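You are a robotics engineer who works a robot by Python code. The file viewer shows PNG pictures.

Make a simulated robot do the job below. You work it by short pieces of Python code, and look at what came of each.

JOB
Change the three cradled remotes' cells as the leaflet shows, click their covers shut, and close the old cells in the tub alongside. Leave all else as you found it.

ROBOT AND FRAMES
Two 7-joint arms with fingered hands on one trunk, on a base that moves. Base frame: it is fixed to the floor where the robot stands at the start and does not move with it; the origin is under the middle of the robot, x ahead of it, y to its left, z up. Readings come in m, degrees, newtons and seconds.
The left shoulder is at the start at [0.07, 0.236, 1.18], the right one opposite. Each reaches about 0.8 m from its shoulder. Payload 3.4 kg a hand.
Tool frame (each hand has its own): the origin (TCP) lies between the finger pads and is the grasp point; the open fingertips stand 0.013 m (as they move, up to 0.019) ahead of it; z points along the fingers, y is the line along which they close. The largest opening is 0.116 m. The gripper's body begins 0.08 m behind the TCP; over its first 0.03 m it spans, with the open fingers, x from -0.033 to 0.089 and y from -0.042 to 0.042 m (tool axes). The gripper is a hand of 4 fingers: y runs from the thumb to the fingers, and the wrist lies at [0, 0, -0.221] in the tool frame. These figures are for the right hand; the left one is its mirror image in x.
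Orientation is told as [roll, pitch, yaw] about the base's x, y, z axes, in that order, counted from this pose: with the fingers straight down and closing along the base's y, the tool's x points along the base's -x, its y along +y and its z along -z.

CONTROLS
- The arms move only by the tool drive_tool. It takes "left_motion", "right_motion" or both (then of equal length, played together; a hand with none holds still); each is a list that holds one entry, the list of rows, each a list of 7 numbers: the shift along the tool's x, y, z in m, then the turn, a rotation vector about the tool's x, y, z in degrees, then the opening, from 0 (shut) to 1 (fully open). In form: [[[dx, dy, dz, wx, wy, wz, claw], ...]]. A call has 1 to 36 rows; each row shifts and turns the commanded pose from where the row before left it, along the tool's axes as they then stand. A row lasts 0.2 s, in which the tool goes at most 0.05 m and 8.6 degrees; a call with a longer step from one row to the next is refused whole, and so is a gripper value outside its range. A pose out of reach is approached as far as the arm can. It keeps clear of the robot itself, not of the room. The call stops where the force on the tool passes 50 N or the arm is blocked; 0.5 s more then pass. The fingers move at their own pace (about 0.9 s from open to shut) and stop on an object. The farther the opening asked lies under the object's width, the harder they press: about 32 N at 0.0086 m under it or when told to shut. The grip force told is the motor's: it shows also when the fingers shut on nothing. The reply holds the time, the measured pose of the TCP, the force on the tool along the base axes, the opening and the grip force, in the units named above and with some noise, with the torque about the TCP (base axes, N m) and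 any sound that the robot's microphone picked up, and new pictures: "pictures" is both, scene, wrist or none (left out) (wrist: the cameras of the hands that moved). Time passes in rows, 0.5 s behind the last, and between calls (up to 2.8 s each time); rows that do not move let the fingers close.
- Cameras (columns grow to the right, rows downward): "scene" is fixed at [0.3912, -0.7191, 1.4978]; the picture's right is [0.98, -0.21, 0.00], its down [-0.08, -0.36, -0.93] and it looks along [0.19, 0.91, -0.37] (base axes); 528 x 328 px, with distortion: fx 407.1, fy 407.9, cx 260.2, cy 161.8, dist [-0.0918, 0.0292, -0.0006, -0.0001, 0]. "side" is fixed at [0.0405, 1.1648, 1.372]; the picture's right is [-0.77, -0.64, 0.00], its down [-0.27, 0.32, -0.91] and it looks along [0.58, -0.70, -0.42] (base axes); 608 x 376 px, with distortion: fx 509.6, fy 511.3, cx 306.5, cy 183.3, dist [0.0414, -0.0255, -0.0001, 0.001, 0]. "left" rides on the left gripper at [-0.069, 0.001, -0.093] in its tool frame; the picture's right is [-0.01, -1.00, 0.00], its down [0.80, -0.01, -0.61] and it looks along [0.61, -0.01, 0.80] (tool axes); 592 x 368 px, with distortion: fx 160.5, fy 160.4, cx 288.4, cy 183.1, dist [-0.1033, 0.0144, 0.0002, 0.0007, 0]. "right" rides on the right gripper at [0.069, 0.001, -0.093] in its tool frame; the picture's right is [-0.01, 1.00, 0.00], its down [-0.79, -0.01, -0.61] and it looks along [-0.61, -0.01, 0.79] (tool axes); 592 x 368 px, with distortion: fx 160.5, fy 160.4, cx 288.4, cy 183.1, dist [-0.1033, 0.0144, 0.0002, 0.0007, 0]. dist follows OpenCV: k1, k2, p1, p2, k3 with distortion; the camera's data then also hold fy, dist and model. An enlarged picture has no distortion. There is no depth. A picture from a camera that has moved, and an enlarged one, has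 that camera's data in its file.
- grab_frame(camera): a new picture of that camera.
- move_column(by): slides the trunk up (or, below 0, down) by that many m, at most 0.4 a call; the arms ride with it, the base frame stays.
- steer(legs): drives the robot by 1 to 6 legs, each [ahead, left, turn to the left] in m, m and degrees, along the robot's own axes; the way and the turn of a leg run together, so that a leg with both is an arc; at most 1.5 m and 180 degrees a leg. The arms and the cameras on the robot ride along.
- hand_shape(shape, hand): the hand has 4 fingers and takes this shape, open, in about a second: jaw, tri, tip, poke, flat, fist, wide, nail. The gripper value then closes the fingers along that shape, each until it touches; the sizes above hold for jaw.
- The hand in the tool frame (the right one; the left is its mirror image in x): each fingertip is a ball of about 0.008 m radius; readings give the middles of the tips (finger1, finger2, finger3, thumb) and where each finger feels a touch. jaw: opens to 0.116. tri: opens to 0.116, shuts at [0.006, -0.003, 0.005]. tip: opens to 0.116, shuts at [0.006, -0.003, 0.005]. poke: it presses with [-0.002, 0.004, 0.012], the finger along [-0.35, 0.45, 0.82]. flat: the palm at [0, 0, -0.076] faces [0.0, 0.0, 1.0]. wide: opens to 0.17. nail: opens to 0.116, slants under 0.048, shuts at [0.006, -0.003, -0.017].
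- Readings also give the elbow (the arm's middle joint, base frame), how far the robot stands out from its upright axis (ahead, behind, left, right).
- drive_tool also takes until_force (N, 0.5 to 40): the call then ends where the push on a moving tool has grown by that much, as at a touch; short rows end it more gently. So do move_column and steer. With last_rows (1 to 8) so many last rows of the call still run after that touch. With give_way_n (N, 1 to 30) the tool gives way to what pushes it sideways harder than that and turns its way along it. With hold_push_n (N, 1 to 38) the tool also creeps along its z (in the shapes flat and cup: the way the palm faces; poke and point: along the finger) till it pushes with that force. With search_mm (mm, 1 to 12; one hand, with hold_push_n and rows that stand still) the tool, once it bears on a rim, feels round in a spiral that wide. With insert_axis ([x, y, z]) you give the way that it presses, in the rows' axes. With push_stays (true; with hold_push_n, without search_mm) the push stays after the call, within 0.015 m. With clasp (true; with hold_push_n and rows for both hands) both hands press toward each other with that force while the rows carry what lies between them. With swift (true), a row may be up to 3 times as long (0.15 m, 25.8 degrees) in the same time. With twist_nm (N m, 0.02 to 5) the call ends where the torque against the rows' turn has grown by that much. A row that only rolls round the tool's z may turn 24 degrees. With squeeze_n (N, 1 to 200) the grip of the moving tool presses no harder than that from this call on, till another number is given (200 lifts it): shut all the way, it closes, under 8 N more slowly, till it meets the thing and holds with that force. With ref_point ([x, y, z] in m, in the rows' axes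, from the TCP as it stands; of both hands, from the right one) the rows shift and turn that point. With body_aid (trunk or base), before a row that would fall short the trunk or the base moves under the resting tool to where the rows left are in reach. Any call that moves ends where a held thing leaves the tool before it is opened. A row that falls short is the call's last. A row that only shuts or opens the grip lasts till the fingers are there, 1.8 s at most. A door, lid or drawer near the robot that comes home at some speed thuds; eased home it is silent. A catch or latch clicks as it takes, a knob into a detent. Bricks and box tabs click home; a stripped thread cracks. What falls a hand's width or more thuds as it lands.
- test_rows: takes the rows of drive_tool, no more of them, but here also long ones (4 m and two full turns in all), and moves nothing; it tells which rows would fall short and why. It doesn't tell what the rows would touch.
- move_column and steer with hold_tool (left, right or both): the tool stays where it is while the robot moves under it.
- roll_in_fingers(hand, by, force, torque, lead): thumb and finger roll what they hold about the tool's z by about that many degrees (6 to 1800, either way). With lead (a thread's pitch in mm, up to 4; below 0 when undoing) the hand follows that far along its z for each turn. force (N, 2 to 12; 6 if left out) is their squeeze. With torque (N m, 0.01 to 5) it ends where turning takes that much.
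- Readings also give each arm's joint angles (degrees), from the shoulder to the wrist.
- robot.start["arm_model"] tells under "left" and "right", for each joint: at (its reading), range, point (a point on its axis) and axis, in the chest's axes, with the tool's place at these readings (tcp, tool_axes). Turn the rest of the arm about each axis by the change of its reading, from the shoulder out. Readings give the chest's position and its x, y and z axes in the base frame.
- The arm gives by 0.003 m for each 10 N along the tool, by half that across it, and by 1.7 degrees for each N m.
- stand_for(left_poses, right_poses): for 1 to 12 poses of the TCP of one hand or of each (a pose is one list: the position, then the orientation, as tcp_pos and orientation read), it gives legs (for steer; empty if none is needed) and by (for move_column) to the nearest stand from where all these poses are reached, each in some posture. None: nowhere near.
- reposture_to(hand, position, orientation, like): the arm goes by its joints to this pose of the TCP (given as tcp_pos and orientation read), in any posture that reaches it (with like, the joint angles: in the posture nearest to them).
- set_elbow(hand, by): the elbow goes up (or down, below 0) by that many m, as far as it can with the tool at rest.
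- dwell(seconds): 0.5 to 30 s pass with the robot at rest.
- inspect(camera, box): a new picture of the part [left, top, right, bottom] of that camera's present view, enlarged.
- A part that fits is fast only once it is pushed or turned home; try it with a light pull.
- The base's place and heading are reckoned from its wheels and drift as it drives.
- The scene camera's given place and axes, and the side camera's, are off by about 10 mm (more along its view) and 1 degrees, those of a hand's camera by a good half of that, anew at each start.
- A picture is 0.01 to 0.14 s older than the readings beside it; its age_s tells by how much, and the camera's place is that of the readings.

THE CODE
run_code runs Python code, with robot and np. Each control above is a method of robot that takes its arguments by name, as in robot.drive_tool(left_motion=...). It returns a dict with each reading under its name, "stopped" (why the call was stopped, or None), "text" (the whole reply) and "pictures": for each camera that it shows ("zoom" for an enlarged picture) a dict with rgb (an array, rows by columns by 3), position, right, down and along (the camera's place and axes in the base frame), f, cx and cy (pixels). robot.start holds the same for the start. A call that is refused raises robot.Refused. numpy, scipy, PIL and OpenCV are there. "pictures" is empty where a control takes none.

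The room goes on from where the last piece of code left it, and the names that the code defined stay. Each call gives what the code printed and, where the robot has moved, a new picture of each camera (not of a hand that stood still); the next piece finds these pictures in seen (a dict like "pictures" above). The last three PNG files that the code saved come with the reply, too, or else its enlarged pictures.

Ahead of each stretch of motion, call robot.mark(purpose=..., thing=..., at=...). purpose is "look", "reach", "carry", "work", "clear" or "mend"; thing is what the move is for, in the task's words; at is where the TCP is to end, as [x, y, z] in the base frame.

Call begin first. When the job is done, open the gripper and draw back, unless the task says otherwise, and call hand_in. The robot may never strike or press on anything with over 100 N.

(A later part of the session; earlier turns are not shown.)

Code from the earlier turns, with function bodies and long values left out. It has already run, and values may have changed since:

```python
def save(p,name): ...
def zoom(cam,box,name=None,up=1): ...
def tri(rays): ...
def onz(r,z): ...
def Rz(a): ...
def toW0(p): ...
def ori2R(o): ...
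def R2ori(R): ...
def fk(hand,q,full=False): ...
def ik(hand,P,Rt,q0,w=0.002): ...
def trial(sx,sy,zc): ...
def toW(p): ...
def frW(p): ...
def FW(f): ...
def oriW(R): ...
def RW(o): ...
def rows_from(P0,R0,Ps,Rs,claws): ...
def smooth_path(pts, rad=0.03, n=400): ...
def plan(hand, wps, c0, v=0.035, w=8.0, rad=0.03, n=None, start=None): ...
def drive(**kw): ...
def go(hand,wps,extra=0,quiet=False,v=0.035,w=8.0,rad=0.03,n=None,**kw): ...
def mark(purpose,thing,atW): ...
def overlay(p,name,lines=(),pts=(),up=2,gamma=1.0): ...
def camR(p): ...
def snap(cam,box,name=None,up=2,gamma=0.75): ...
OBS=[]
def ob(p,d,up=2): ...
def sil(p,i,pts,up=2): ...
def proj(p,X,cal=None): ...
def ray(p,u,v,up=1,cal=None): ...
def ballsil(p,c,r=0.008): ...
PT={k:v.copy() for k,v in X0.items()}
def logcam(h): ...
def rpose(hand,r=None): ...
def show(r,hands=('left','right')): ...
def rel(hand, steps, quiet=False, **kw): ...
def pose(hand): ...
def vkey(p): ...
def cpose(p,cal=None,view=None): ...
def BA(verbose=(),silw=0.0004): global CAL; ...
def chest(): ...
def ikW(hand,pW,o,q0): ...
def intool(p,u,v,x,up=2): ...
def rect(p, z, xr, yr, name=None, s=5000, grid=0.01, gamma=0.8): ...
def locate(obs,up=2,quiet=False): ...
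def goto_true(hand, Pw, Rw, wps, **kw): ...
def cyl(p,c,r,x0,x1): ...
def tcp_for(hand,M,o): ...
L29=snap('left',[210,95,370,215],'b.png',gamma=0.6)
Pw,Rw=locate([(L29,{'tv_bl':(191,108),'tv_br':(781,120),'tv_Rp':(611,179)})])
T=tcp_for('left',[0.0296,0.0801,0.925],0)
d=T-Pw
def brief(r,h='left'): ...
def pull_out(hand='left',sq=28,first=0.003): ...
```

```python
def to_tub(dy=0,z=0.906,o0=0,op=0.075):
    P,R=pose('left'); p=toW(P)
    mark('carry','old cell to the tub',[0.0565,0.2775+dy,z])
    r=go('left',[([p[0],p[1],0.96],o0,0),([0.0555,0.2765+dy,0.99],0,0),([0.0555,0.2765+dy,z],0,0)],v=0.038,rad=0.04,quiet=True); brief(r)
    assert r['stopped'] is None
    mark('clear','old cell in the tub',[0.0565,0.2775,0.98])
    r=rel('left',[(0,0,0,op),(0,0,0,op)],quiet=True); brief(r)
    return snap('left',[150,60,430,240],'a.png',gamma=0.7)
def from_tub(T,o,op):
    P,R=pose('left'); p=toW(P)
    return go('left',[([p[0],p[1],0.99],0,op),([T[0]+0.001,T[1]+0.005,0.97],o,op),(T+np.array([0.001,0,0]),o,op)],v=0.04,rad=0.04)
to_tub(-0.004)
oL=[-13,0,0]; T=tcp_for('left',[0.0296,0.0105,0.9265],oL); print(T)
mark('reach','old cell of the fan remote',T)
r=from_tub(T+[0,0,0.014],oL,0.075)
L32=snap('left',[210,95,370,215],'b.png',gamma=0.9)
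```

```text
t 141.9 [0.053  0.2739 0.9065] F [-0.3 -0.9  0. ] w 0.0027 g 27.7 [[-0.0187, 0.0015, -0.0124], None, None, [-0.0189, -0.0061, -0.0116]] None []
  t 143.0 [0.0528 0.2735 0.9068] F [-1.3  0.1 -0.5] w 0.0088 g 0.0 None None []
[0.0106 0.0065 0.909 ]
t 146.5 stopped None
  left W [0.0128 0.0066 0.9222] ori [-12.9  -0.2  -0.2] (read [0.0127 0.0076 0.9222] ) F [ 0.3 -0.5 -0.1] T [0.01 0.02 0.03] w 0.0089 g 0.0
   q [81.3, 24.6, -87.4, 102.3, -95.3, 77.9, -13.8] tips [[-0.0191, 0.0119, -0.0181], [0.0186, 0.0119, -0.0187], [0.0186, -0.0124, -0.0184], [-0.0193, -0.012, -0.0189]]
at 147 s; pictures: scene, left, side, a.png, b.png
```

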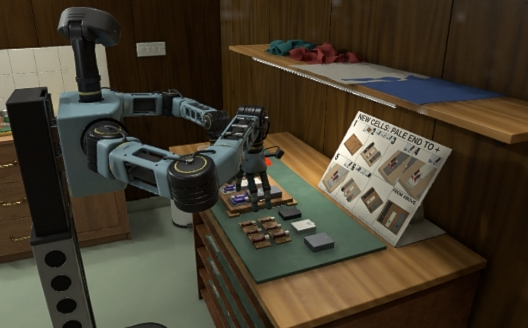

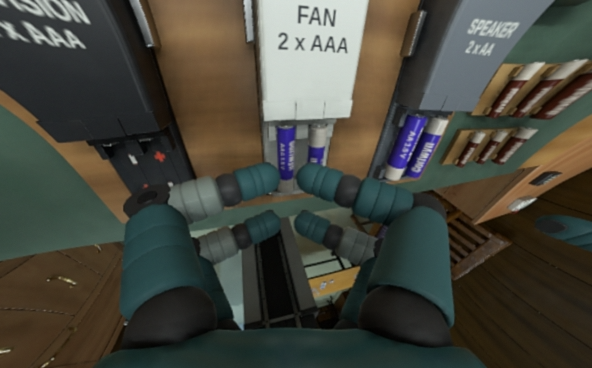

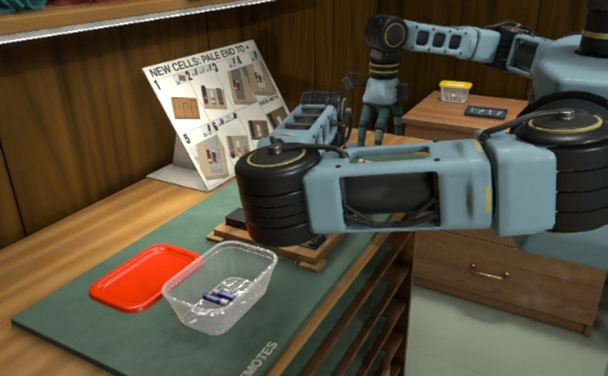

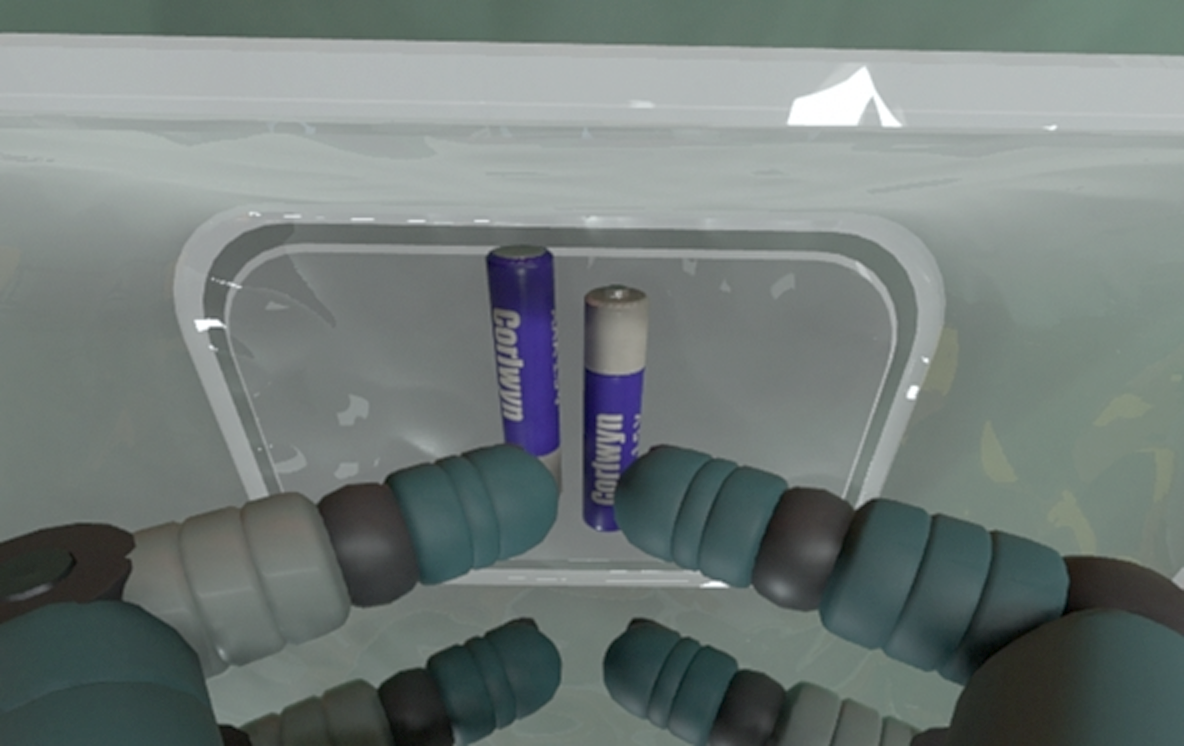

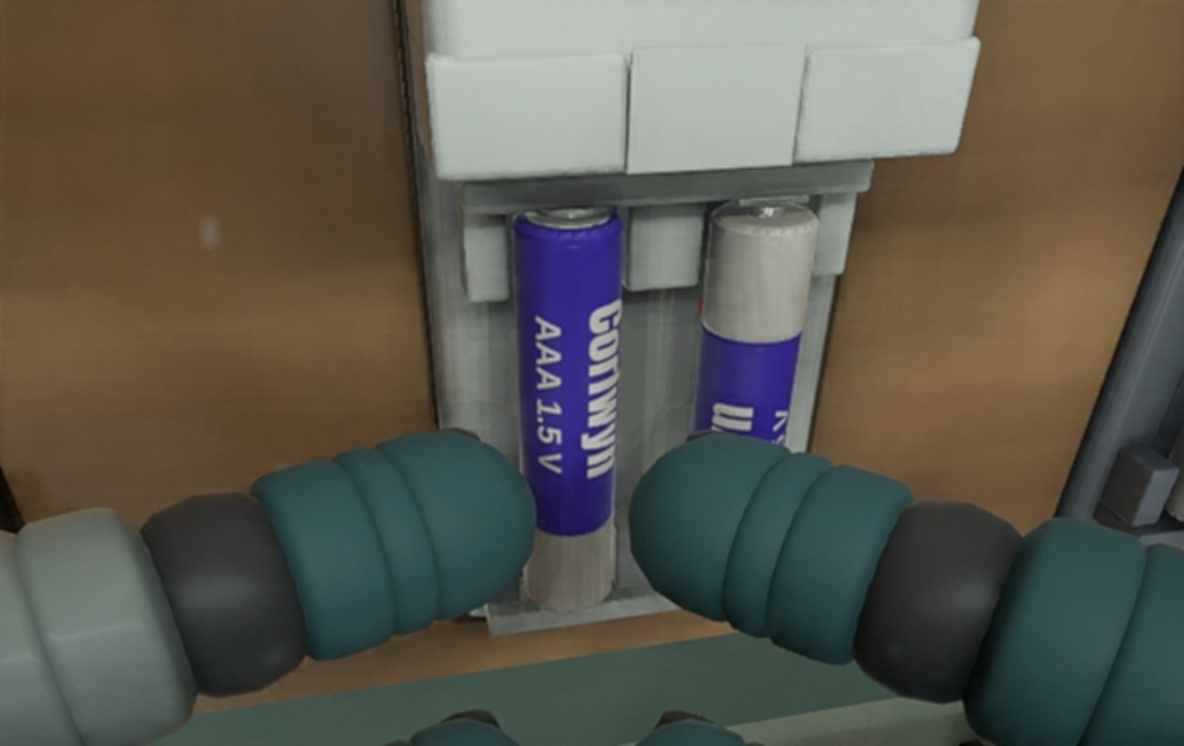

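```python
Pw,Rw=locate([(L32,{'fan_bl':(437,179),'fan_br':(958,152),'fan_Rp':(765,210),'fan_Lm':(567,216),'fan_wnl':(492,636)})])
T=tcp_for('left',[0.0296,0.0117,0.9265],oL); d=T-Pw; print(d)
r=rel('left',[(d[0]*0.6,d[1]*0.6,-0.004),(d[0]*0.4,d[1]*0.4,-0.004),(0,0,-0.002)]+[(0,0,-0.0012)]*8,until_force=7)
L33=snap('left',[210,115,370,215],'a.png',gamma=0.9)
```

```text
shift mm [-0.66  2.36  0.92] rot [-0.02 -0.04  0.05] res [-0.3  0.6  0.4 -0.2  0.2  0.5 -0.6 -0.4  0.2 -0.5] 
 true tcp [0.0122 0.0078 0.9232] ori [-12.91  -0.22  -0.11]
[-0.0016 -0.0002 -0.0142]
t 149.5 stopped stopped in row 11 (left hand): the force on the tool changed by as much as was asked; the commanded pose now lies on the row's line, as far along as the tool got
  left W [0.011  0.0064 0.9082] ori [-13.2  -0.6  -0.1] (read [0.0113 0.0065 0.9082] ) F [-0.6  1.   3.7] T [ 0.02 -0.06  0.04] w 0.0082 g 0.0
   q [81.5, 24.7, -89.8, 102.5, -96.1, 75.3, -13.4] tips [[-0.0191, 0.0119, -0.0181], [0.0186, 0.0119, -0.0187], [0.0186, -0.0124, -0.0184], [-0.019, -0.012, -0.0168]]
  > left_touch: [[-0.0142, 0.0087, -0.0095], -, -, [-0.0188, -0.0133, -0.0121]]
  > stopped in row 11 (left hand): the force on the tool changed by as much as was asked; the commanded pose now lies on the row's line, as far along as the tool got
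at 150 s; pictures: scene, left, side, a.png
```

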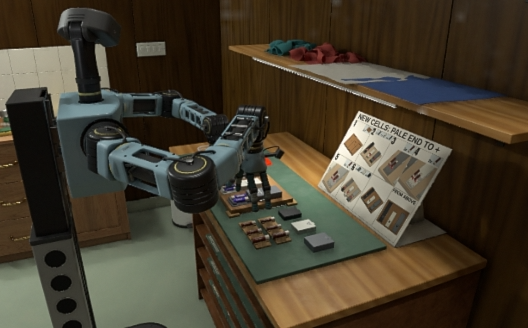

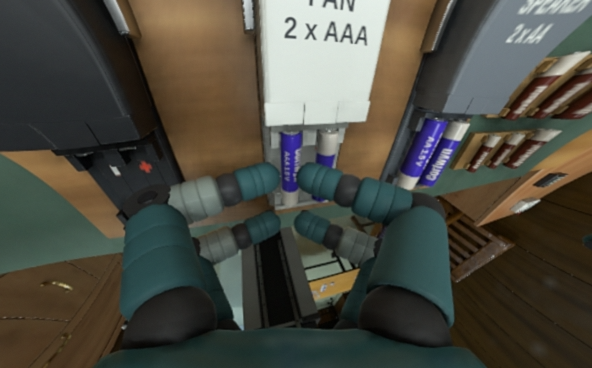

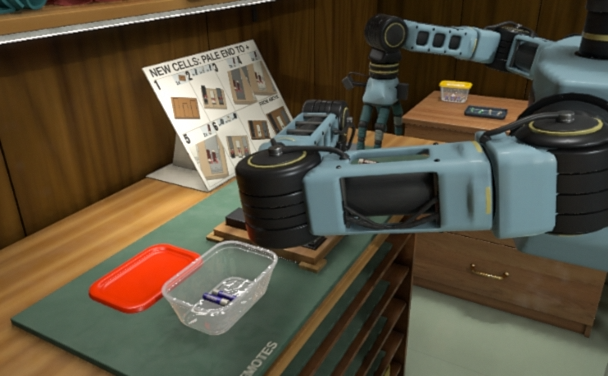

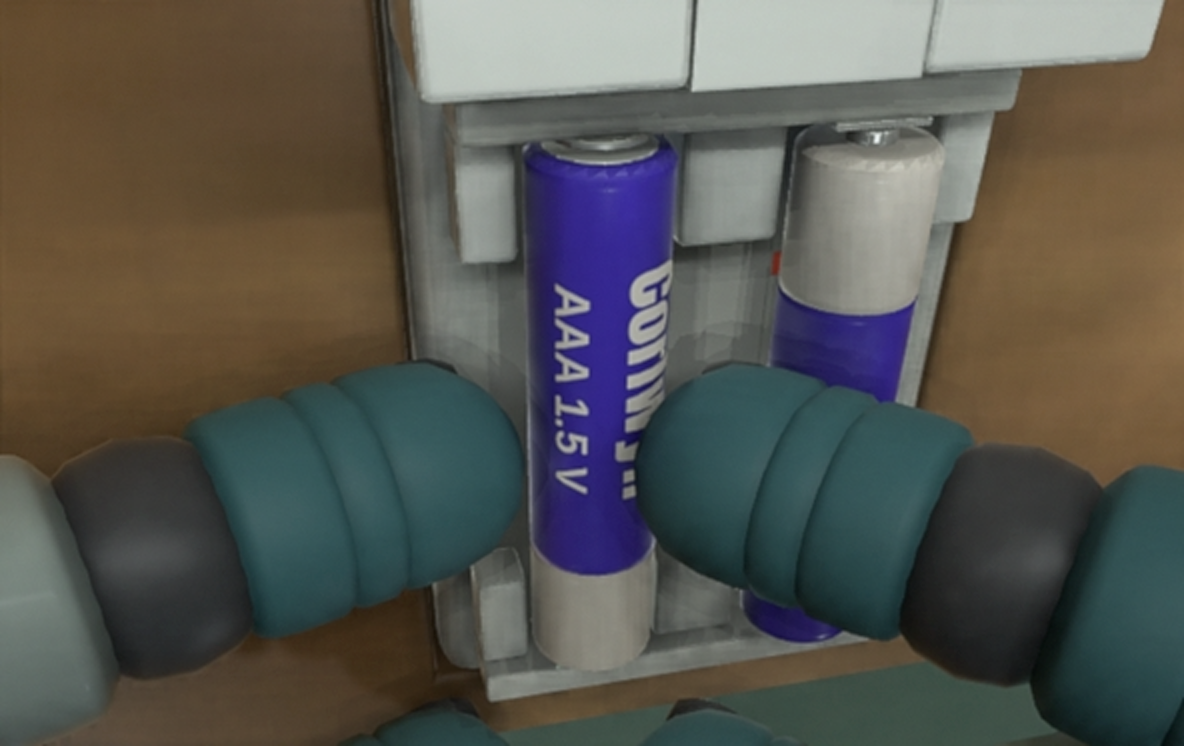

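```python
mark('work','old cell of the fan remote',[0.011,0.0075,0.92])
r=pull_out()
L34=snap('left',[210,100,370,215],'a.png',gamma=0.9)
```

```text
t 150.8 [0.0117 0.0049 0.9077] F [-0.5  1.4  3. ] w 0.0035 g 5.3 [[-0.0193, 0.0029, -0.0153], None, None, [-0.0194, -0.006, -0.0149]] None []
  t 152.3 [0.0107 0.0061 0.9098] F [-0.1  1.1 -0.1] w 0.0019 g 4.9 [[-0.0191, 0.0024, -0.0112], None, None, [-0.0177, -0.0052, -0.0137]] None []
  t 153.7 [0.0112 0.006  0.9117] F [-1.2  2.8  0.5] w 0.0009 g 8.0 [[-0.0188, 0.0041, -0.0097], None, None, [-0.0194, -0.0063, -0.0097]] None []
  t 155.2 [0.0112 0.006  0.9122] F [-0.8  0.1  0.5] w 0.0 g 20.4 [[-0.0193, 0.0041, -0.0085], None, None, [-0.0192, -0.0061, -0.0099]] None []
  t 156.3 [0.0112 0.0059 0.9122] F [-0.4  0.9 -1.2] w 0.0 g 28.0 [[-0.019, 0.004, -0.0095], None, None, [-0.0184, -0.0055, -0.0103]] None []
  t 158.0 [0.0117 0.0064 0.9122] F [ 0.2  1.4 -3.6] w 0.0 g 28.2 [[-0.0188, 0.0039, -0.0091], None, None, [-0.0181, -0.0058, -0.0093]] None []
  t 159.7 [0.01   0.0048 0.9156] F [-0.1  2.1 -2.6] w 0.0 g 27.5 [[-0.0186, 0.0035, -0.0084], None, None, [-0.0182, -0.0062, -0.0094]] None []
  t 161.4 [0.0107 0.0046 0.9186] F [ 0.4  0.2 -0.5] w 0.0 g 27.7 [[-0.0187, 0.0049, -0.0094], None, None, [-0.019, -0.006, -0.0091]] None ['heard: pop']
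at 161 s; pictures: scene, left, side, a.png
```

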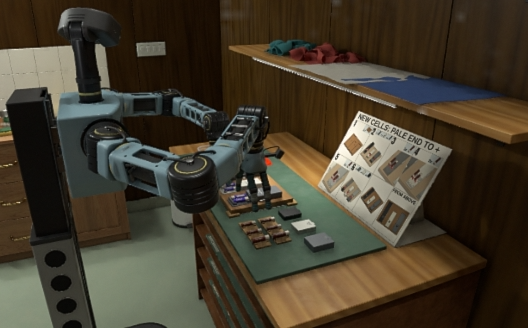

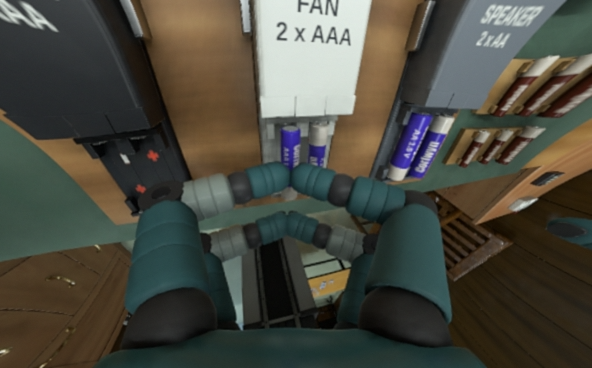

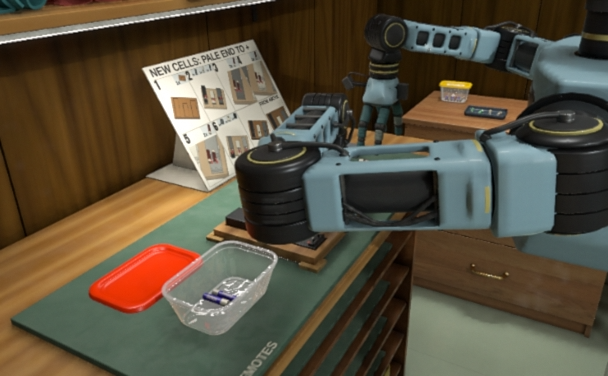

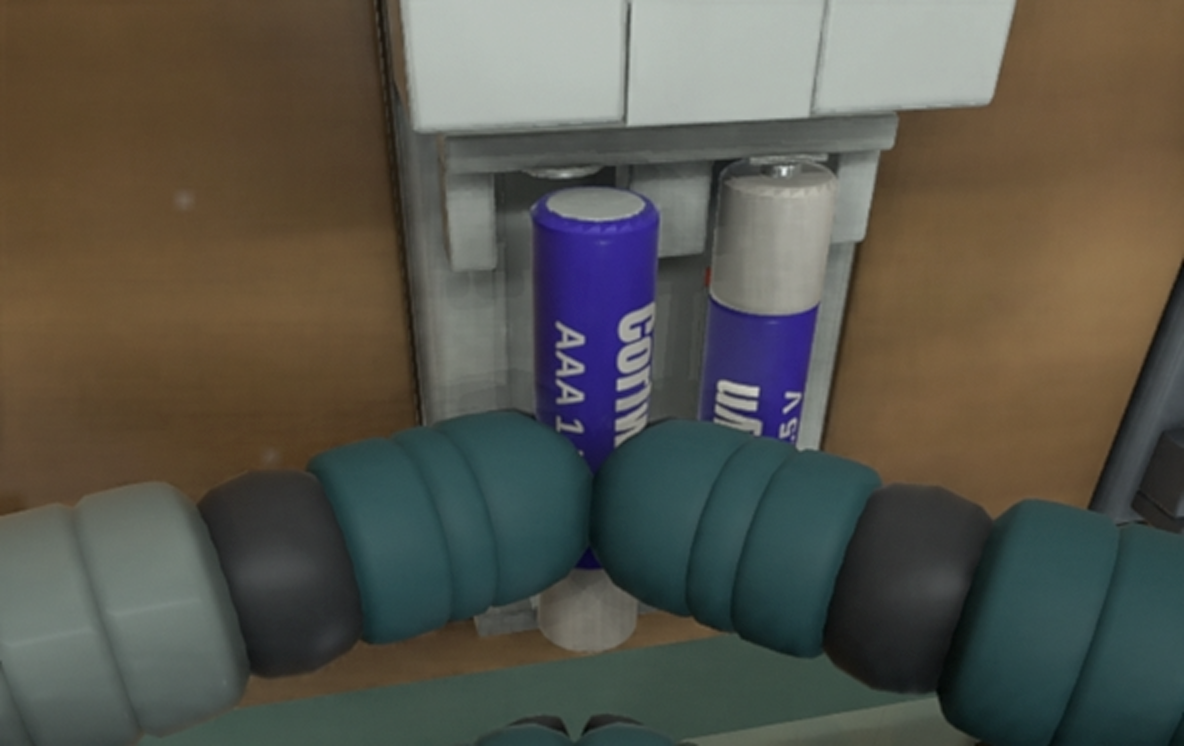

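```python
to_tub(0.019,0.917,[-8,0,0])
T=tcp_for('left',[0.0296,-0.0104,0.925],0)
mark('reach','second old cell of the fan remote',T)
r=from_tub(T+[-0.001,0,0.015],0,0.075)
L35=snap('left',[210,95,370,215],'b.png',gamma=0.9)
```

```text
t 165.6 [0.0557 0.2958 0.9175] F [-0.4 -0.2 -1.1] w 0.0 g 28.4 None stopped in row 12 (left hand): the held thing left the tool; the commanded pose is now the measured one []
Traceback (most recent call last):
  File "code67", line 2, in <module>
    to_tub(0.019,0.917,[-8,0,0])
    ~~~~~~^^^^^^^^^^^^^^^^^^^^^^
  File "code64", line 6, in to_tub
    assert r['stopped'] is None
           ^^^^^^^^^^^^^^^^^^^^
AssertionError
at 166 s; pictures: scene, left, side
```

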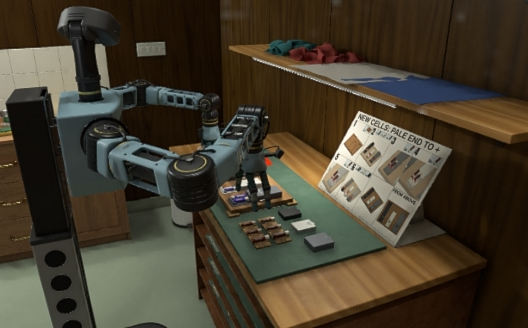

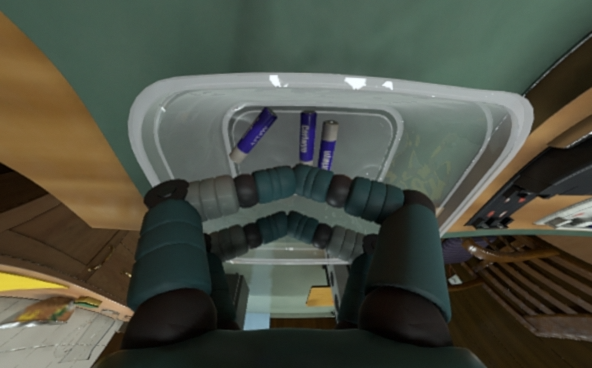

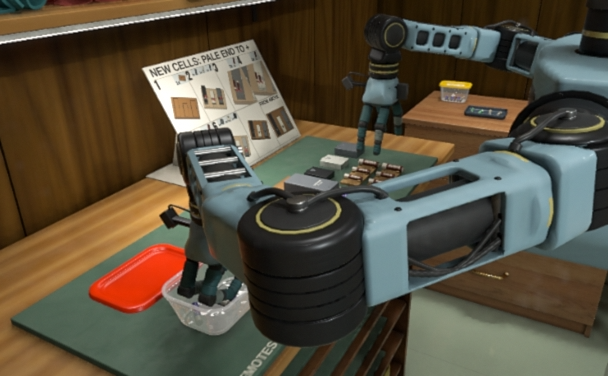

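```python
T=tcp_for('left',[0.0296,-0.0104,0.925],0)
mark('reach','second old cell of the fan remote',T)
r=from_tub(T+[-0.001,0,0.015],0,0.075)
L35=snap('left',[210,95,370,215],'b.png',gamma=0.9)
```

```text
t 169.1 stopped None
  left W [ 0.0124 -0.0116  0.923 ] ori [ 0.1  0.  -0. ] (read [ 0.0134 -0.0109  0.9229] ) F [ 0.2 -0.5  0.2] T [ 0.03 -0.03  0.03] w 0.008 g 0.0
   q [84.7, 11.3, -90.0, 91.9, -95.5, 89.1, -10.2] tips [[-0.0195, 0.0124, -0.0166], [0.0192, 0.0119, -0.0163], [0.0185, -0.0123, -0.0167], [-0.0187, -0.0121, -0.017]]
at 169 s; pictures: scene, left, side, b.png
```

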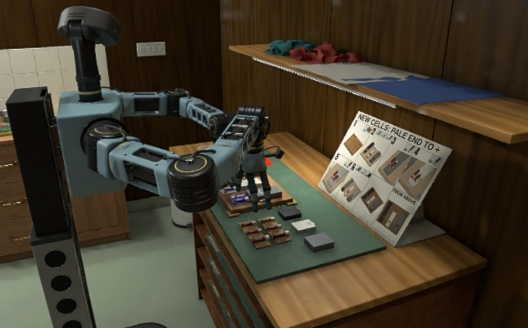

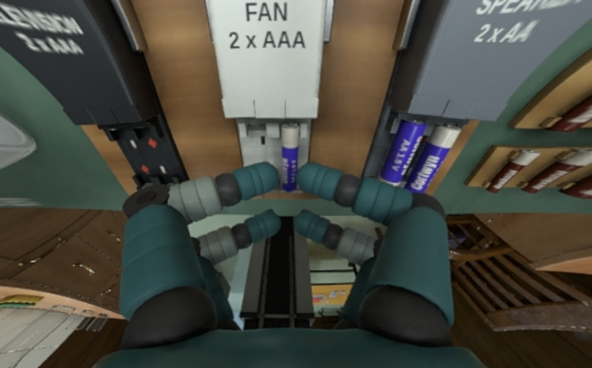

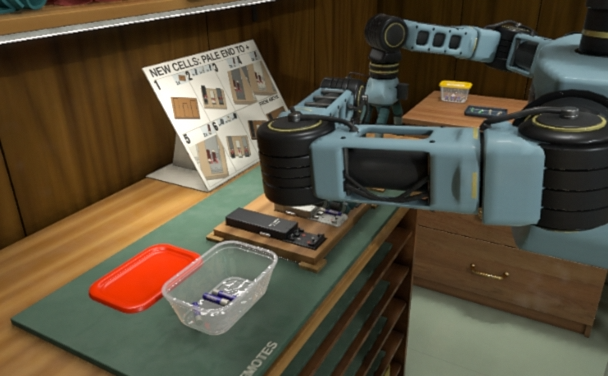

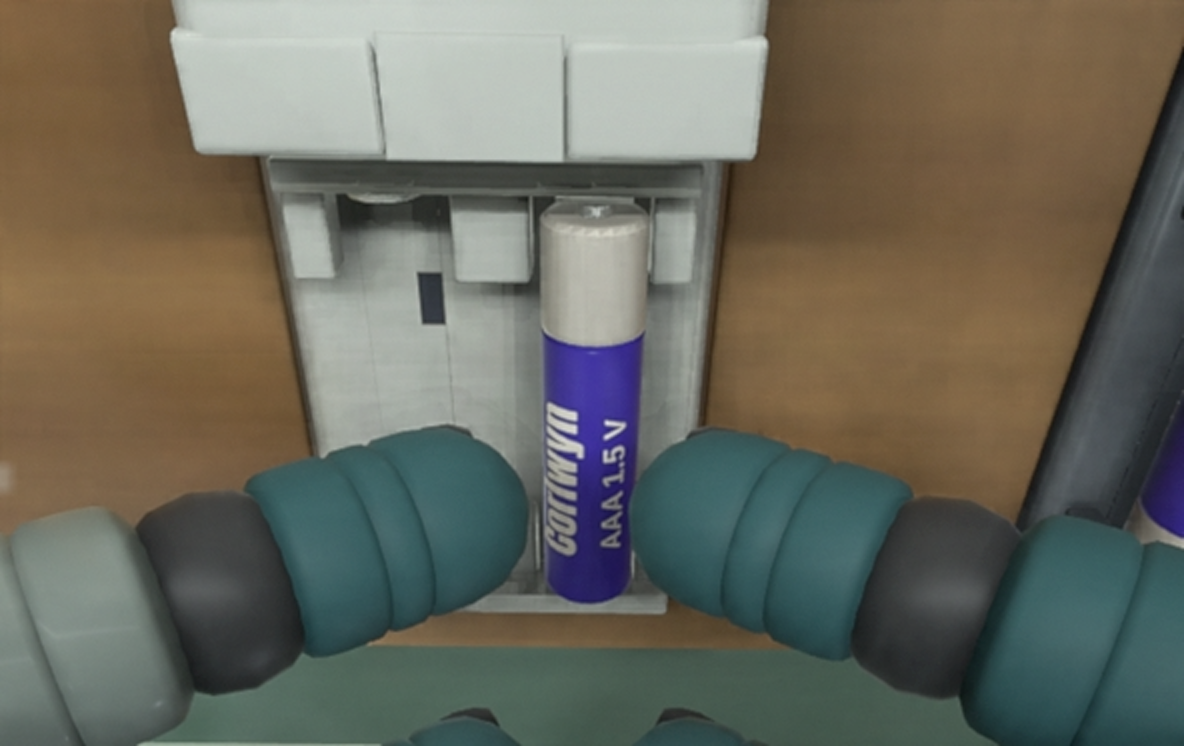

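```python
def pull_out(hand='left',sq=28,first=0.003,push=5):
    r=rel(hand,[(0,0,0,0.0)]+[(0,0,0)]*2,squeeze_n=sq,hold_push_n=push,quiet=True); brief(r,hand)
    if r[hand+'_grasp_force']<0.85*sq:
        r=rel(hand,[(0,0,first/3)]*3+[(0,0,0.0002)]*4,quiet=True); brief(r,hand)
        for i in range(6):
            if r['stopped'] or 'pop' in r['text']: return r
            if r[hand+'_grasp_force']>0.85*sq: break
            r=rel(hand,[(0,0,0.0002 if r[hand+'_grasp_force']<7 else 0.00003)]*4,quiet=True); brief(r,hand)
        st=[(0,0,0.0004)]*16
    else: st=[(0,0,0.001)]*3+[(0,0,0.0006)]*12
    for i in range(3):
        if r['stopped'] or 'pop' in r['text']: return r
        r=rel(hand,st,quiet=True); brief(r,hand); st=[(0,0,0.0004)]*6
    return r
Pw,Rw=locate([(L35,{'fan_bl':(194,152),'fan_br':(755,159),'fan_Rp':(597,211),'fan_wnr':(666,613)})])
T=tcp_for('left',[0.0296,-0.0103,0.925],0); d=T-Pw; print(d)
r=rel('left',[(d[0]*0.6,d[1]*0.6,-0.005),(d[0]*0.4,d[1]*0.4,-0.005),(0,0,-0.003)]+[(0,0,-0.0015)]*7,until_force=6)
mark('work','second old cell of the fan remote',[0.011,-0.0103,0.92])
r=pull_out()
L36=snap('left',[210,100,370,215],'a.png',gamma=0.9)
```

```text
shift mm [-0.1   2.78  1.09] rot [ 0.   -0.02  0.07] res [ 0.1 -0.1  0.6  0.5 -4.  -0.3  1.5 -0.2] 
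 true tcp [ 0.0113 -0.0094  0.9242] ori [0.18 0.   0.05]
[-0.0007 -0.0009 -0.0172]
t 171.5 stopped stopped in row 9 (left hand): the force on the tool changed by as much as was asked; the commanded pose now lies on the row's line, as far along as the tool got
  left W [ 0.0099 -0.0113  0.9058] ori [ 0.2 -0.1 -0.1] (read [ 0.0105 -0.0104  0.9057] ) F [-0.8 -1.1  2.9] T [ 0.04 -0.06 -0.02] w 0.0084 g 0.0
   q [83.2, 11.3, -91.5, 91.8, -97.1, 87.4, -10.2] tips [[-0.0195, 0.0124, -0.0166], [0.0192, 0.0119, -0.0163], [0.0185, -0.0123, -0.0167], [-0.019, -0.0127, -0.018]]
  > left_touch: [[-0.0169, 0.0091, -0.0091], -, -, [-0.0182, -0.0071, -0.0142]]
  > stopped in row 9 (left hand): the force on the tool changed by as much as was asked; the commanded pose now lies on the row's line, as far along as the tool got
  t 173.2 [ 0.0104 -0.0112  0.9051] F [-1.   1.2  5.5] w 0.0038 g 28.0 [[-0.019, 0.0024, -0.0159], None, None, [-0.0191, -0.0059, -0.0155]] None []
  t 176.4 [ 0.0099 -0.0109  0.9137] F [ 2.7 -0.2  0.1] w 0.0025 g 28.3 [[-0.0185, 0.0023, -0.0146], None, None, [-0.0192, -0.006, -0.0141]] None ['heard: pop']
at 176 s; pictures: scene, left, side, a.png
```

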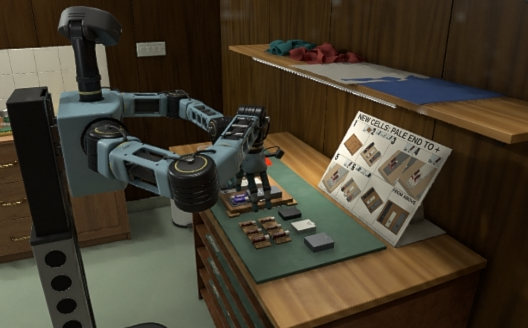

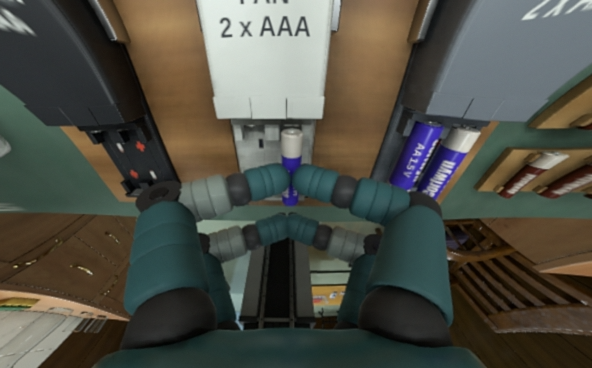

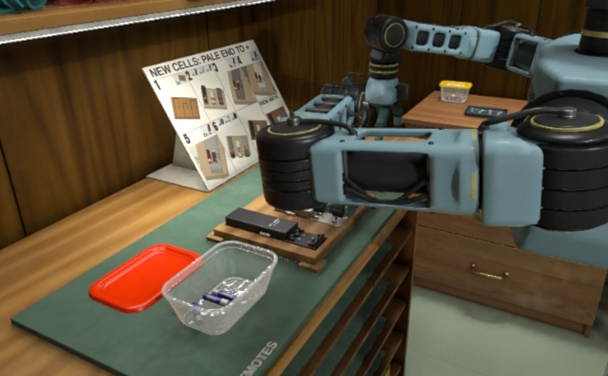

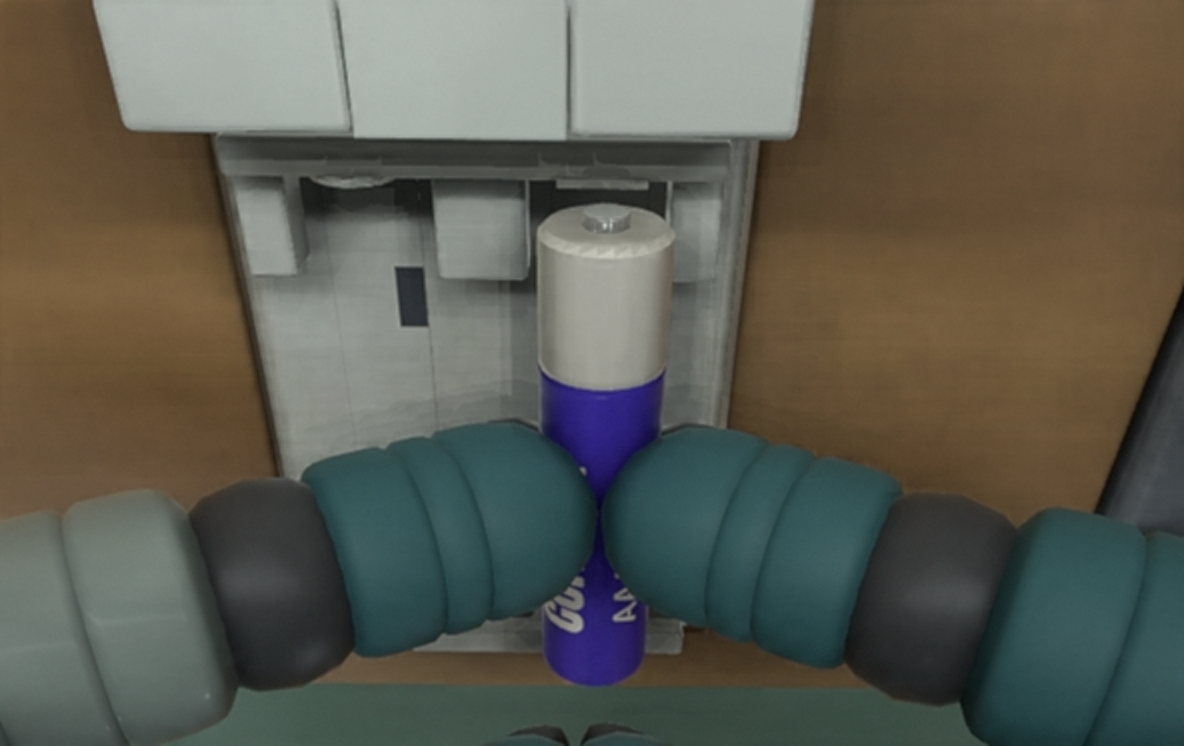

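```python
to_tub(-0.018,0.914,0,op=0.1)
oL=[-13,0,0]; T=tcp_for('left',[0.0326,-0.0770,0.9275],oL); print(T)
mark('reach','old cell of the speaker remote',T)
r=from_tub(T+[-0.001,0,0.018],oL,0.1)
L37=snap('left',[205,90,375,220],'b.png',gamma=0.7)
```

```text
t 180.0 [0.0553 0.2594 0.9134] F [-0.2  0.2 -0.2] w 0.0025 g 28.3 [[-0.0191, 0.0023, -0.0131], None, None, [-0.0192, -0.0062, -0.0129]] None []
  t 181.2 [0.0554 0.2594 0.9135] F [0.3 1.2 0.2] w 0.009 g 0.1 None None []
[ 0.0136 -0.081   0.91  ]
t 185.2 stopped None
  left W [ 0.0134 -0.0809  0.9296] ori [-13.2  -0.1   0. ] (read [ 0.0141 -0.0801  0.9292] ) F [-0.  -1.1  0.2] T [-0.01  0.01  0.  ] w 0.0111 g 0.0
   q [81.7, 7.2, -87.2, 87.8, -96.1, 78.4, -10.8] tips [[-0.0192, 0.0142, -0.0181], [0.0187, 0.014, -0.0167], [0.019, -0.0133, -0.0187], [-0.0191, -0.0123, -0.0186]]
at 185 s; pictures: scene, left, side, a.png, b.png
```

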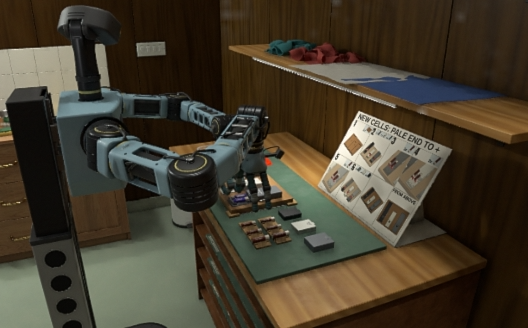

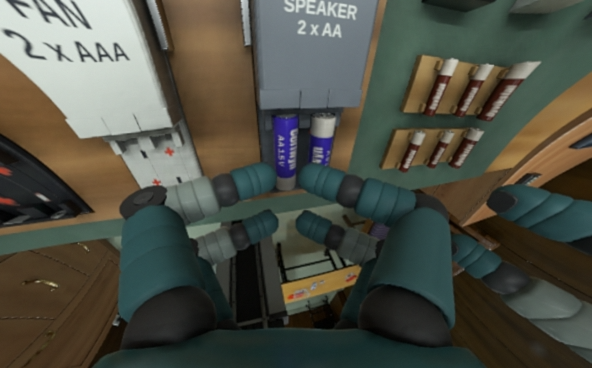

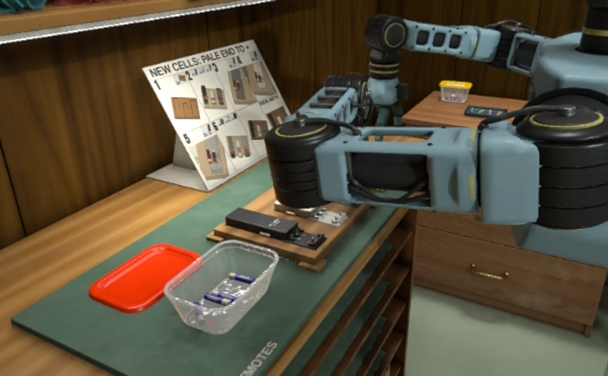

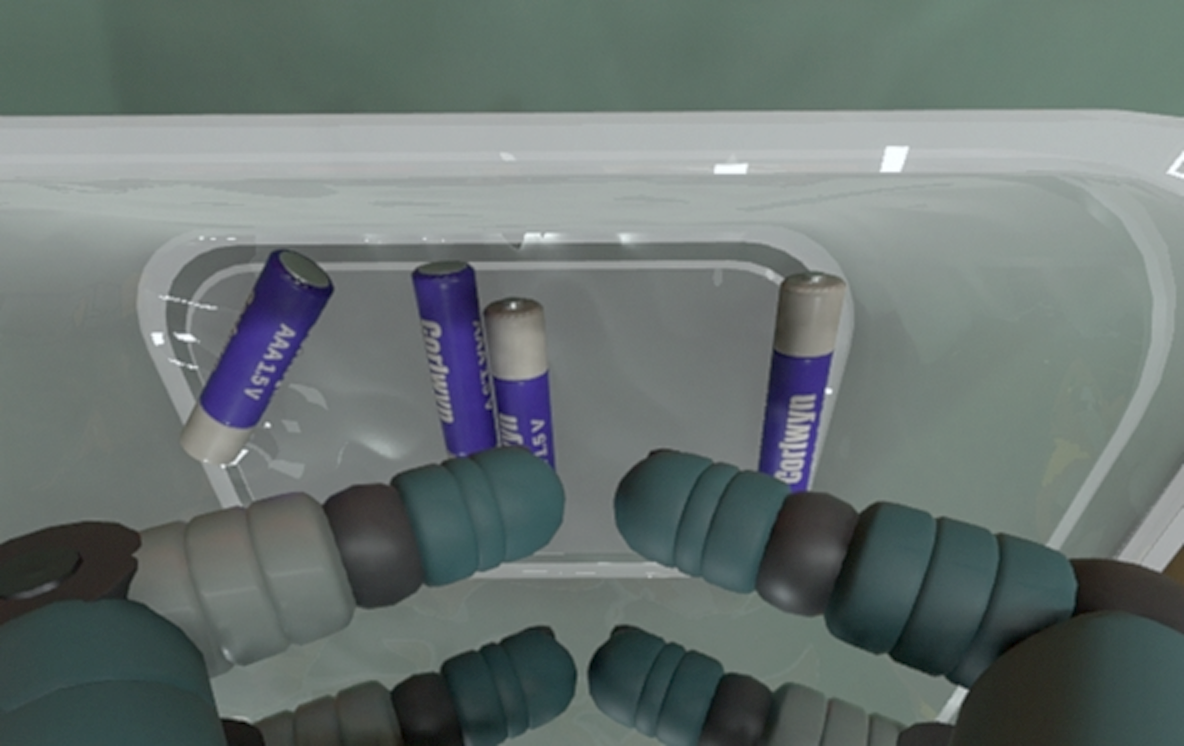

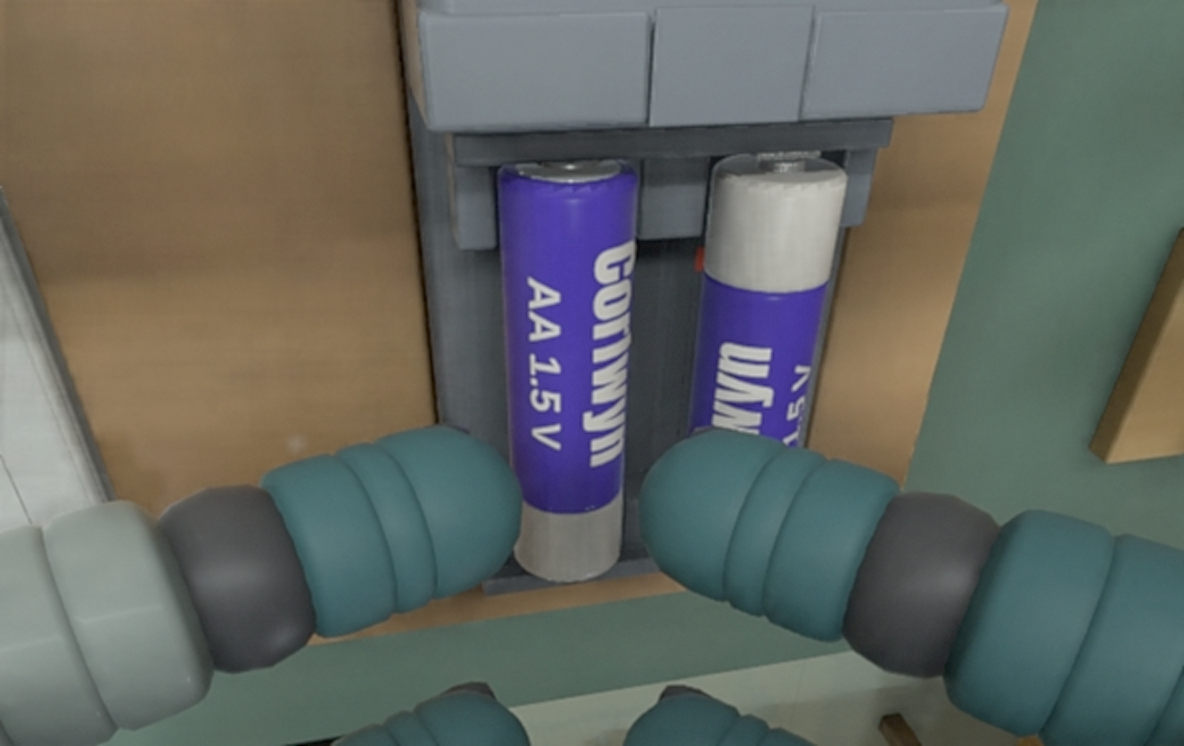

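```python
Pw,Rw=locate([(L37,{'sp_bl':(428,131),'sp_br':(983,111),'sp_wnl':(484,594)})])
for k,(u,v) in {'Lm':(570,169),'Rp':(788,167)}.items(): print(k,toW(onz(ray(L37,u,v,2),0.9248)))
ob(L37,{'sp_bl':(428,131),'sp_br':(983,111),'sp_wnl':(484,594),'sp_Lm':(570,169),'sp_Rp':(788,167)})
for k in ('sp_Lm','sp_Rp'): print(k,toW(tri([ray(p,u,v) for p,n,u,v in OBS if n==k])[0]))
```

```text
shift mm [0.49 2.49 0.93] rot [-0.03 -0.03  0.21] res [-1.1  0.9  0.3 -0.5  1.1 -0.6] 
 true tcp [ 0.0132 -0.0793  0.9309] ori [-13.14  -0.07   0.23]
Lm [ 0.0572 -0.0789  0.9248]
Rp [ 0.0564 -0.1025  0.9248]
sp_Lm [ 0.0572 -0.0789  0.9248]
sp_Rp [ 0.0562 -0.1028  0.9242]
at 185 s; pictures: none, as the robot has not moved
```

```python
PT['sp_Lm']=frW([0.0572,-0.0789,0.9248]); PT['sp_Rp']=frW([0.0564,-0.1025,0.9248])
T=tcp_for('left',[0.0326,-0.0907+0.0006+0.0131,0.9275],oL); d=T-Pw; print(d)
r=rel('left',[(d[0]*0.6,d[1]*0.6,-0.006),(d[0]*0.4,d[1]*0.4,-0.006),(0,0,-0.004)]+[(0,0,-0.0012)]*10,until_force=7)
L38=snap('left',[205,110,375,220],'a.png',gamma=0.7)
```

```text
[ 0.0004 -0.0018 -0.0209]
t 187.9 stopped stopped in row 11 (left hand): the force on the tool changed by as much as was asked; the commanded pose now lies on the row's line, as far along as the tool got
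  left W [ 0.0149 -0.083   0.9104] ori [-13.2  -0.1   0.1] (read [ 0.0155 -0.0824  0.9105] ) F [0.9 1.6 1.7] T [-0.1  -0.04  0.05] w 0.0116 g 0.0
   q [80.0, 6.6, -88.7, 86.6, -97.7, 76.4, -11.2] tips [[-0.0192, 0.0142, -0.0181], [0.0187, 0.0135, -0.0173], [0.019, -0.0133, -0.0187], [-0.0191, -0.0123, -0.0186]]
  > left_touch: [-, -, -, [-0.0196, -0.0161, -0.0133]]
  > stopped in row 11 (left hand): the force on the tool changed by as much as was asked; the commanded pose now lies on the row's line, as far along as the tool got
at 188 s; pictures: scene, left, side, a.png
```

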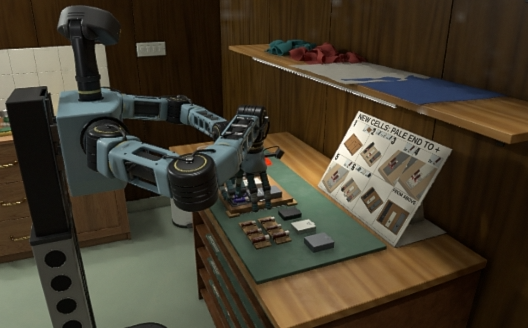

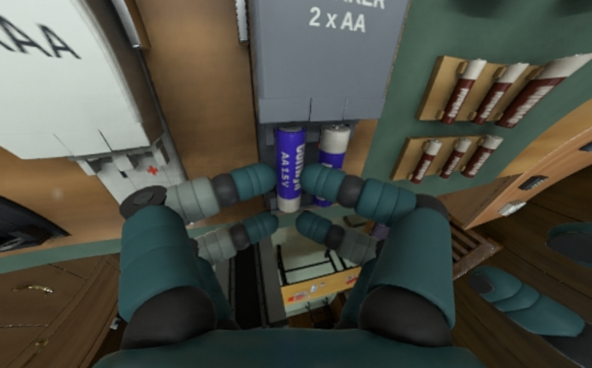

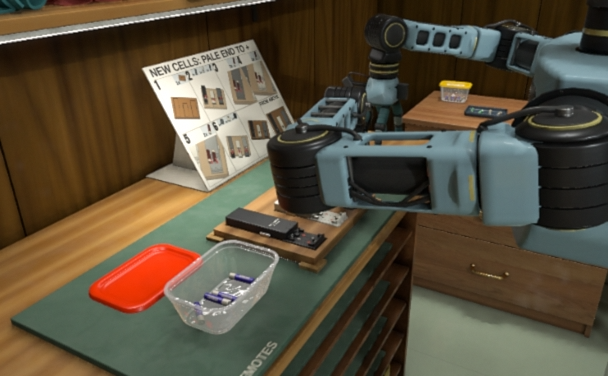

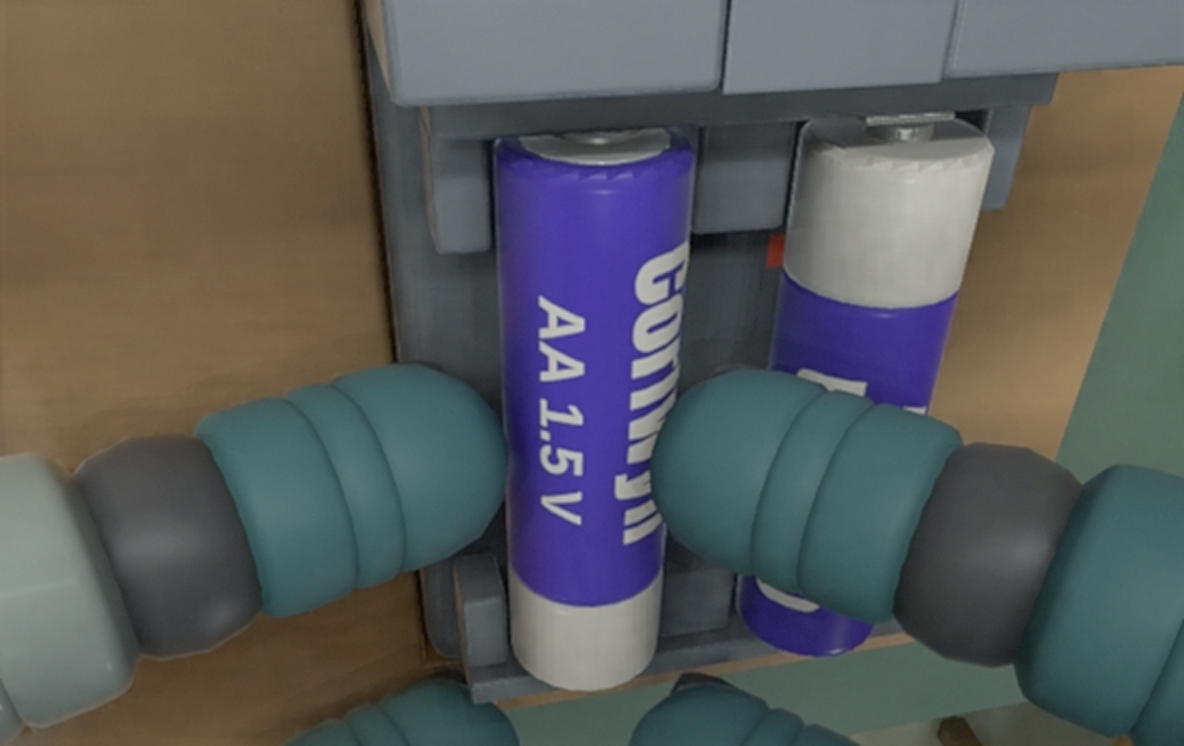

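```python
mark('work','old cell of the speaker remote',[0.015,-0.0815,0.92])
r=rel('left',[(0,0.001,0),(0,0,0),(0,0,0,0.0),(0,0,0),(0,0,0)],squeeze_n=24,hold_push_n=6)
L39=snap('left',[205,110,375,220],'a.png',gamma=0.7)
```

```text
t 189.9 stopped None
  left W [ 0.0138 -0.0814  0.9091] ori [-13.2  -0.3   0.1] (read [ 0.0145 -0.0798  0.9099] ) F [-0.4  2.4  6. ] T [-0.06 -0.09  0.03] w 0.0058 g 5.1
   q [79.9, 6.7, -88.8, 86.7, -97.8, 76.3, -11.2] tips [[-0.0191, 0.0088, -0.0181], [0.0196, 0.0047, -0.0191], [0.0189, -0.005, -0.0192], [-0.0187, -0.0122, -0.0184]]
  > mean F(W) [0.79 1.32 4.07]
  > left_touch: [[-0.0193, 0.0044, -0.0167], -, -, [-0.0187, -0.0081, -0.0166]]
at 190 s; pictures: scene, left, side, a.png
```

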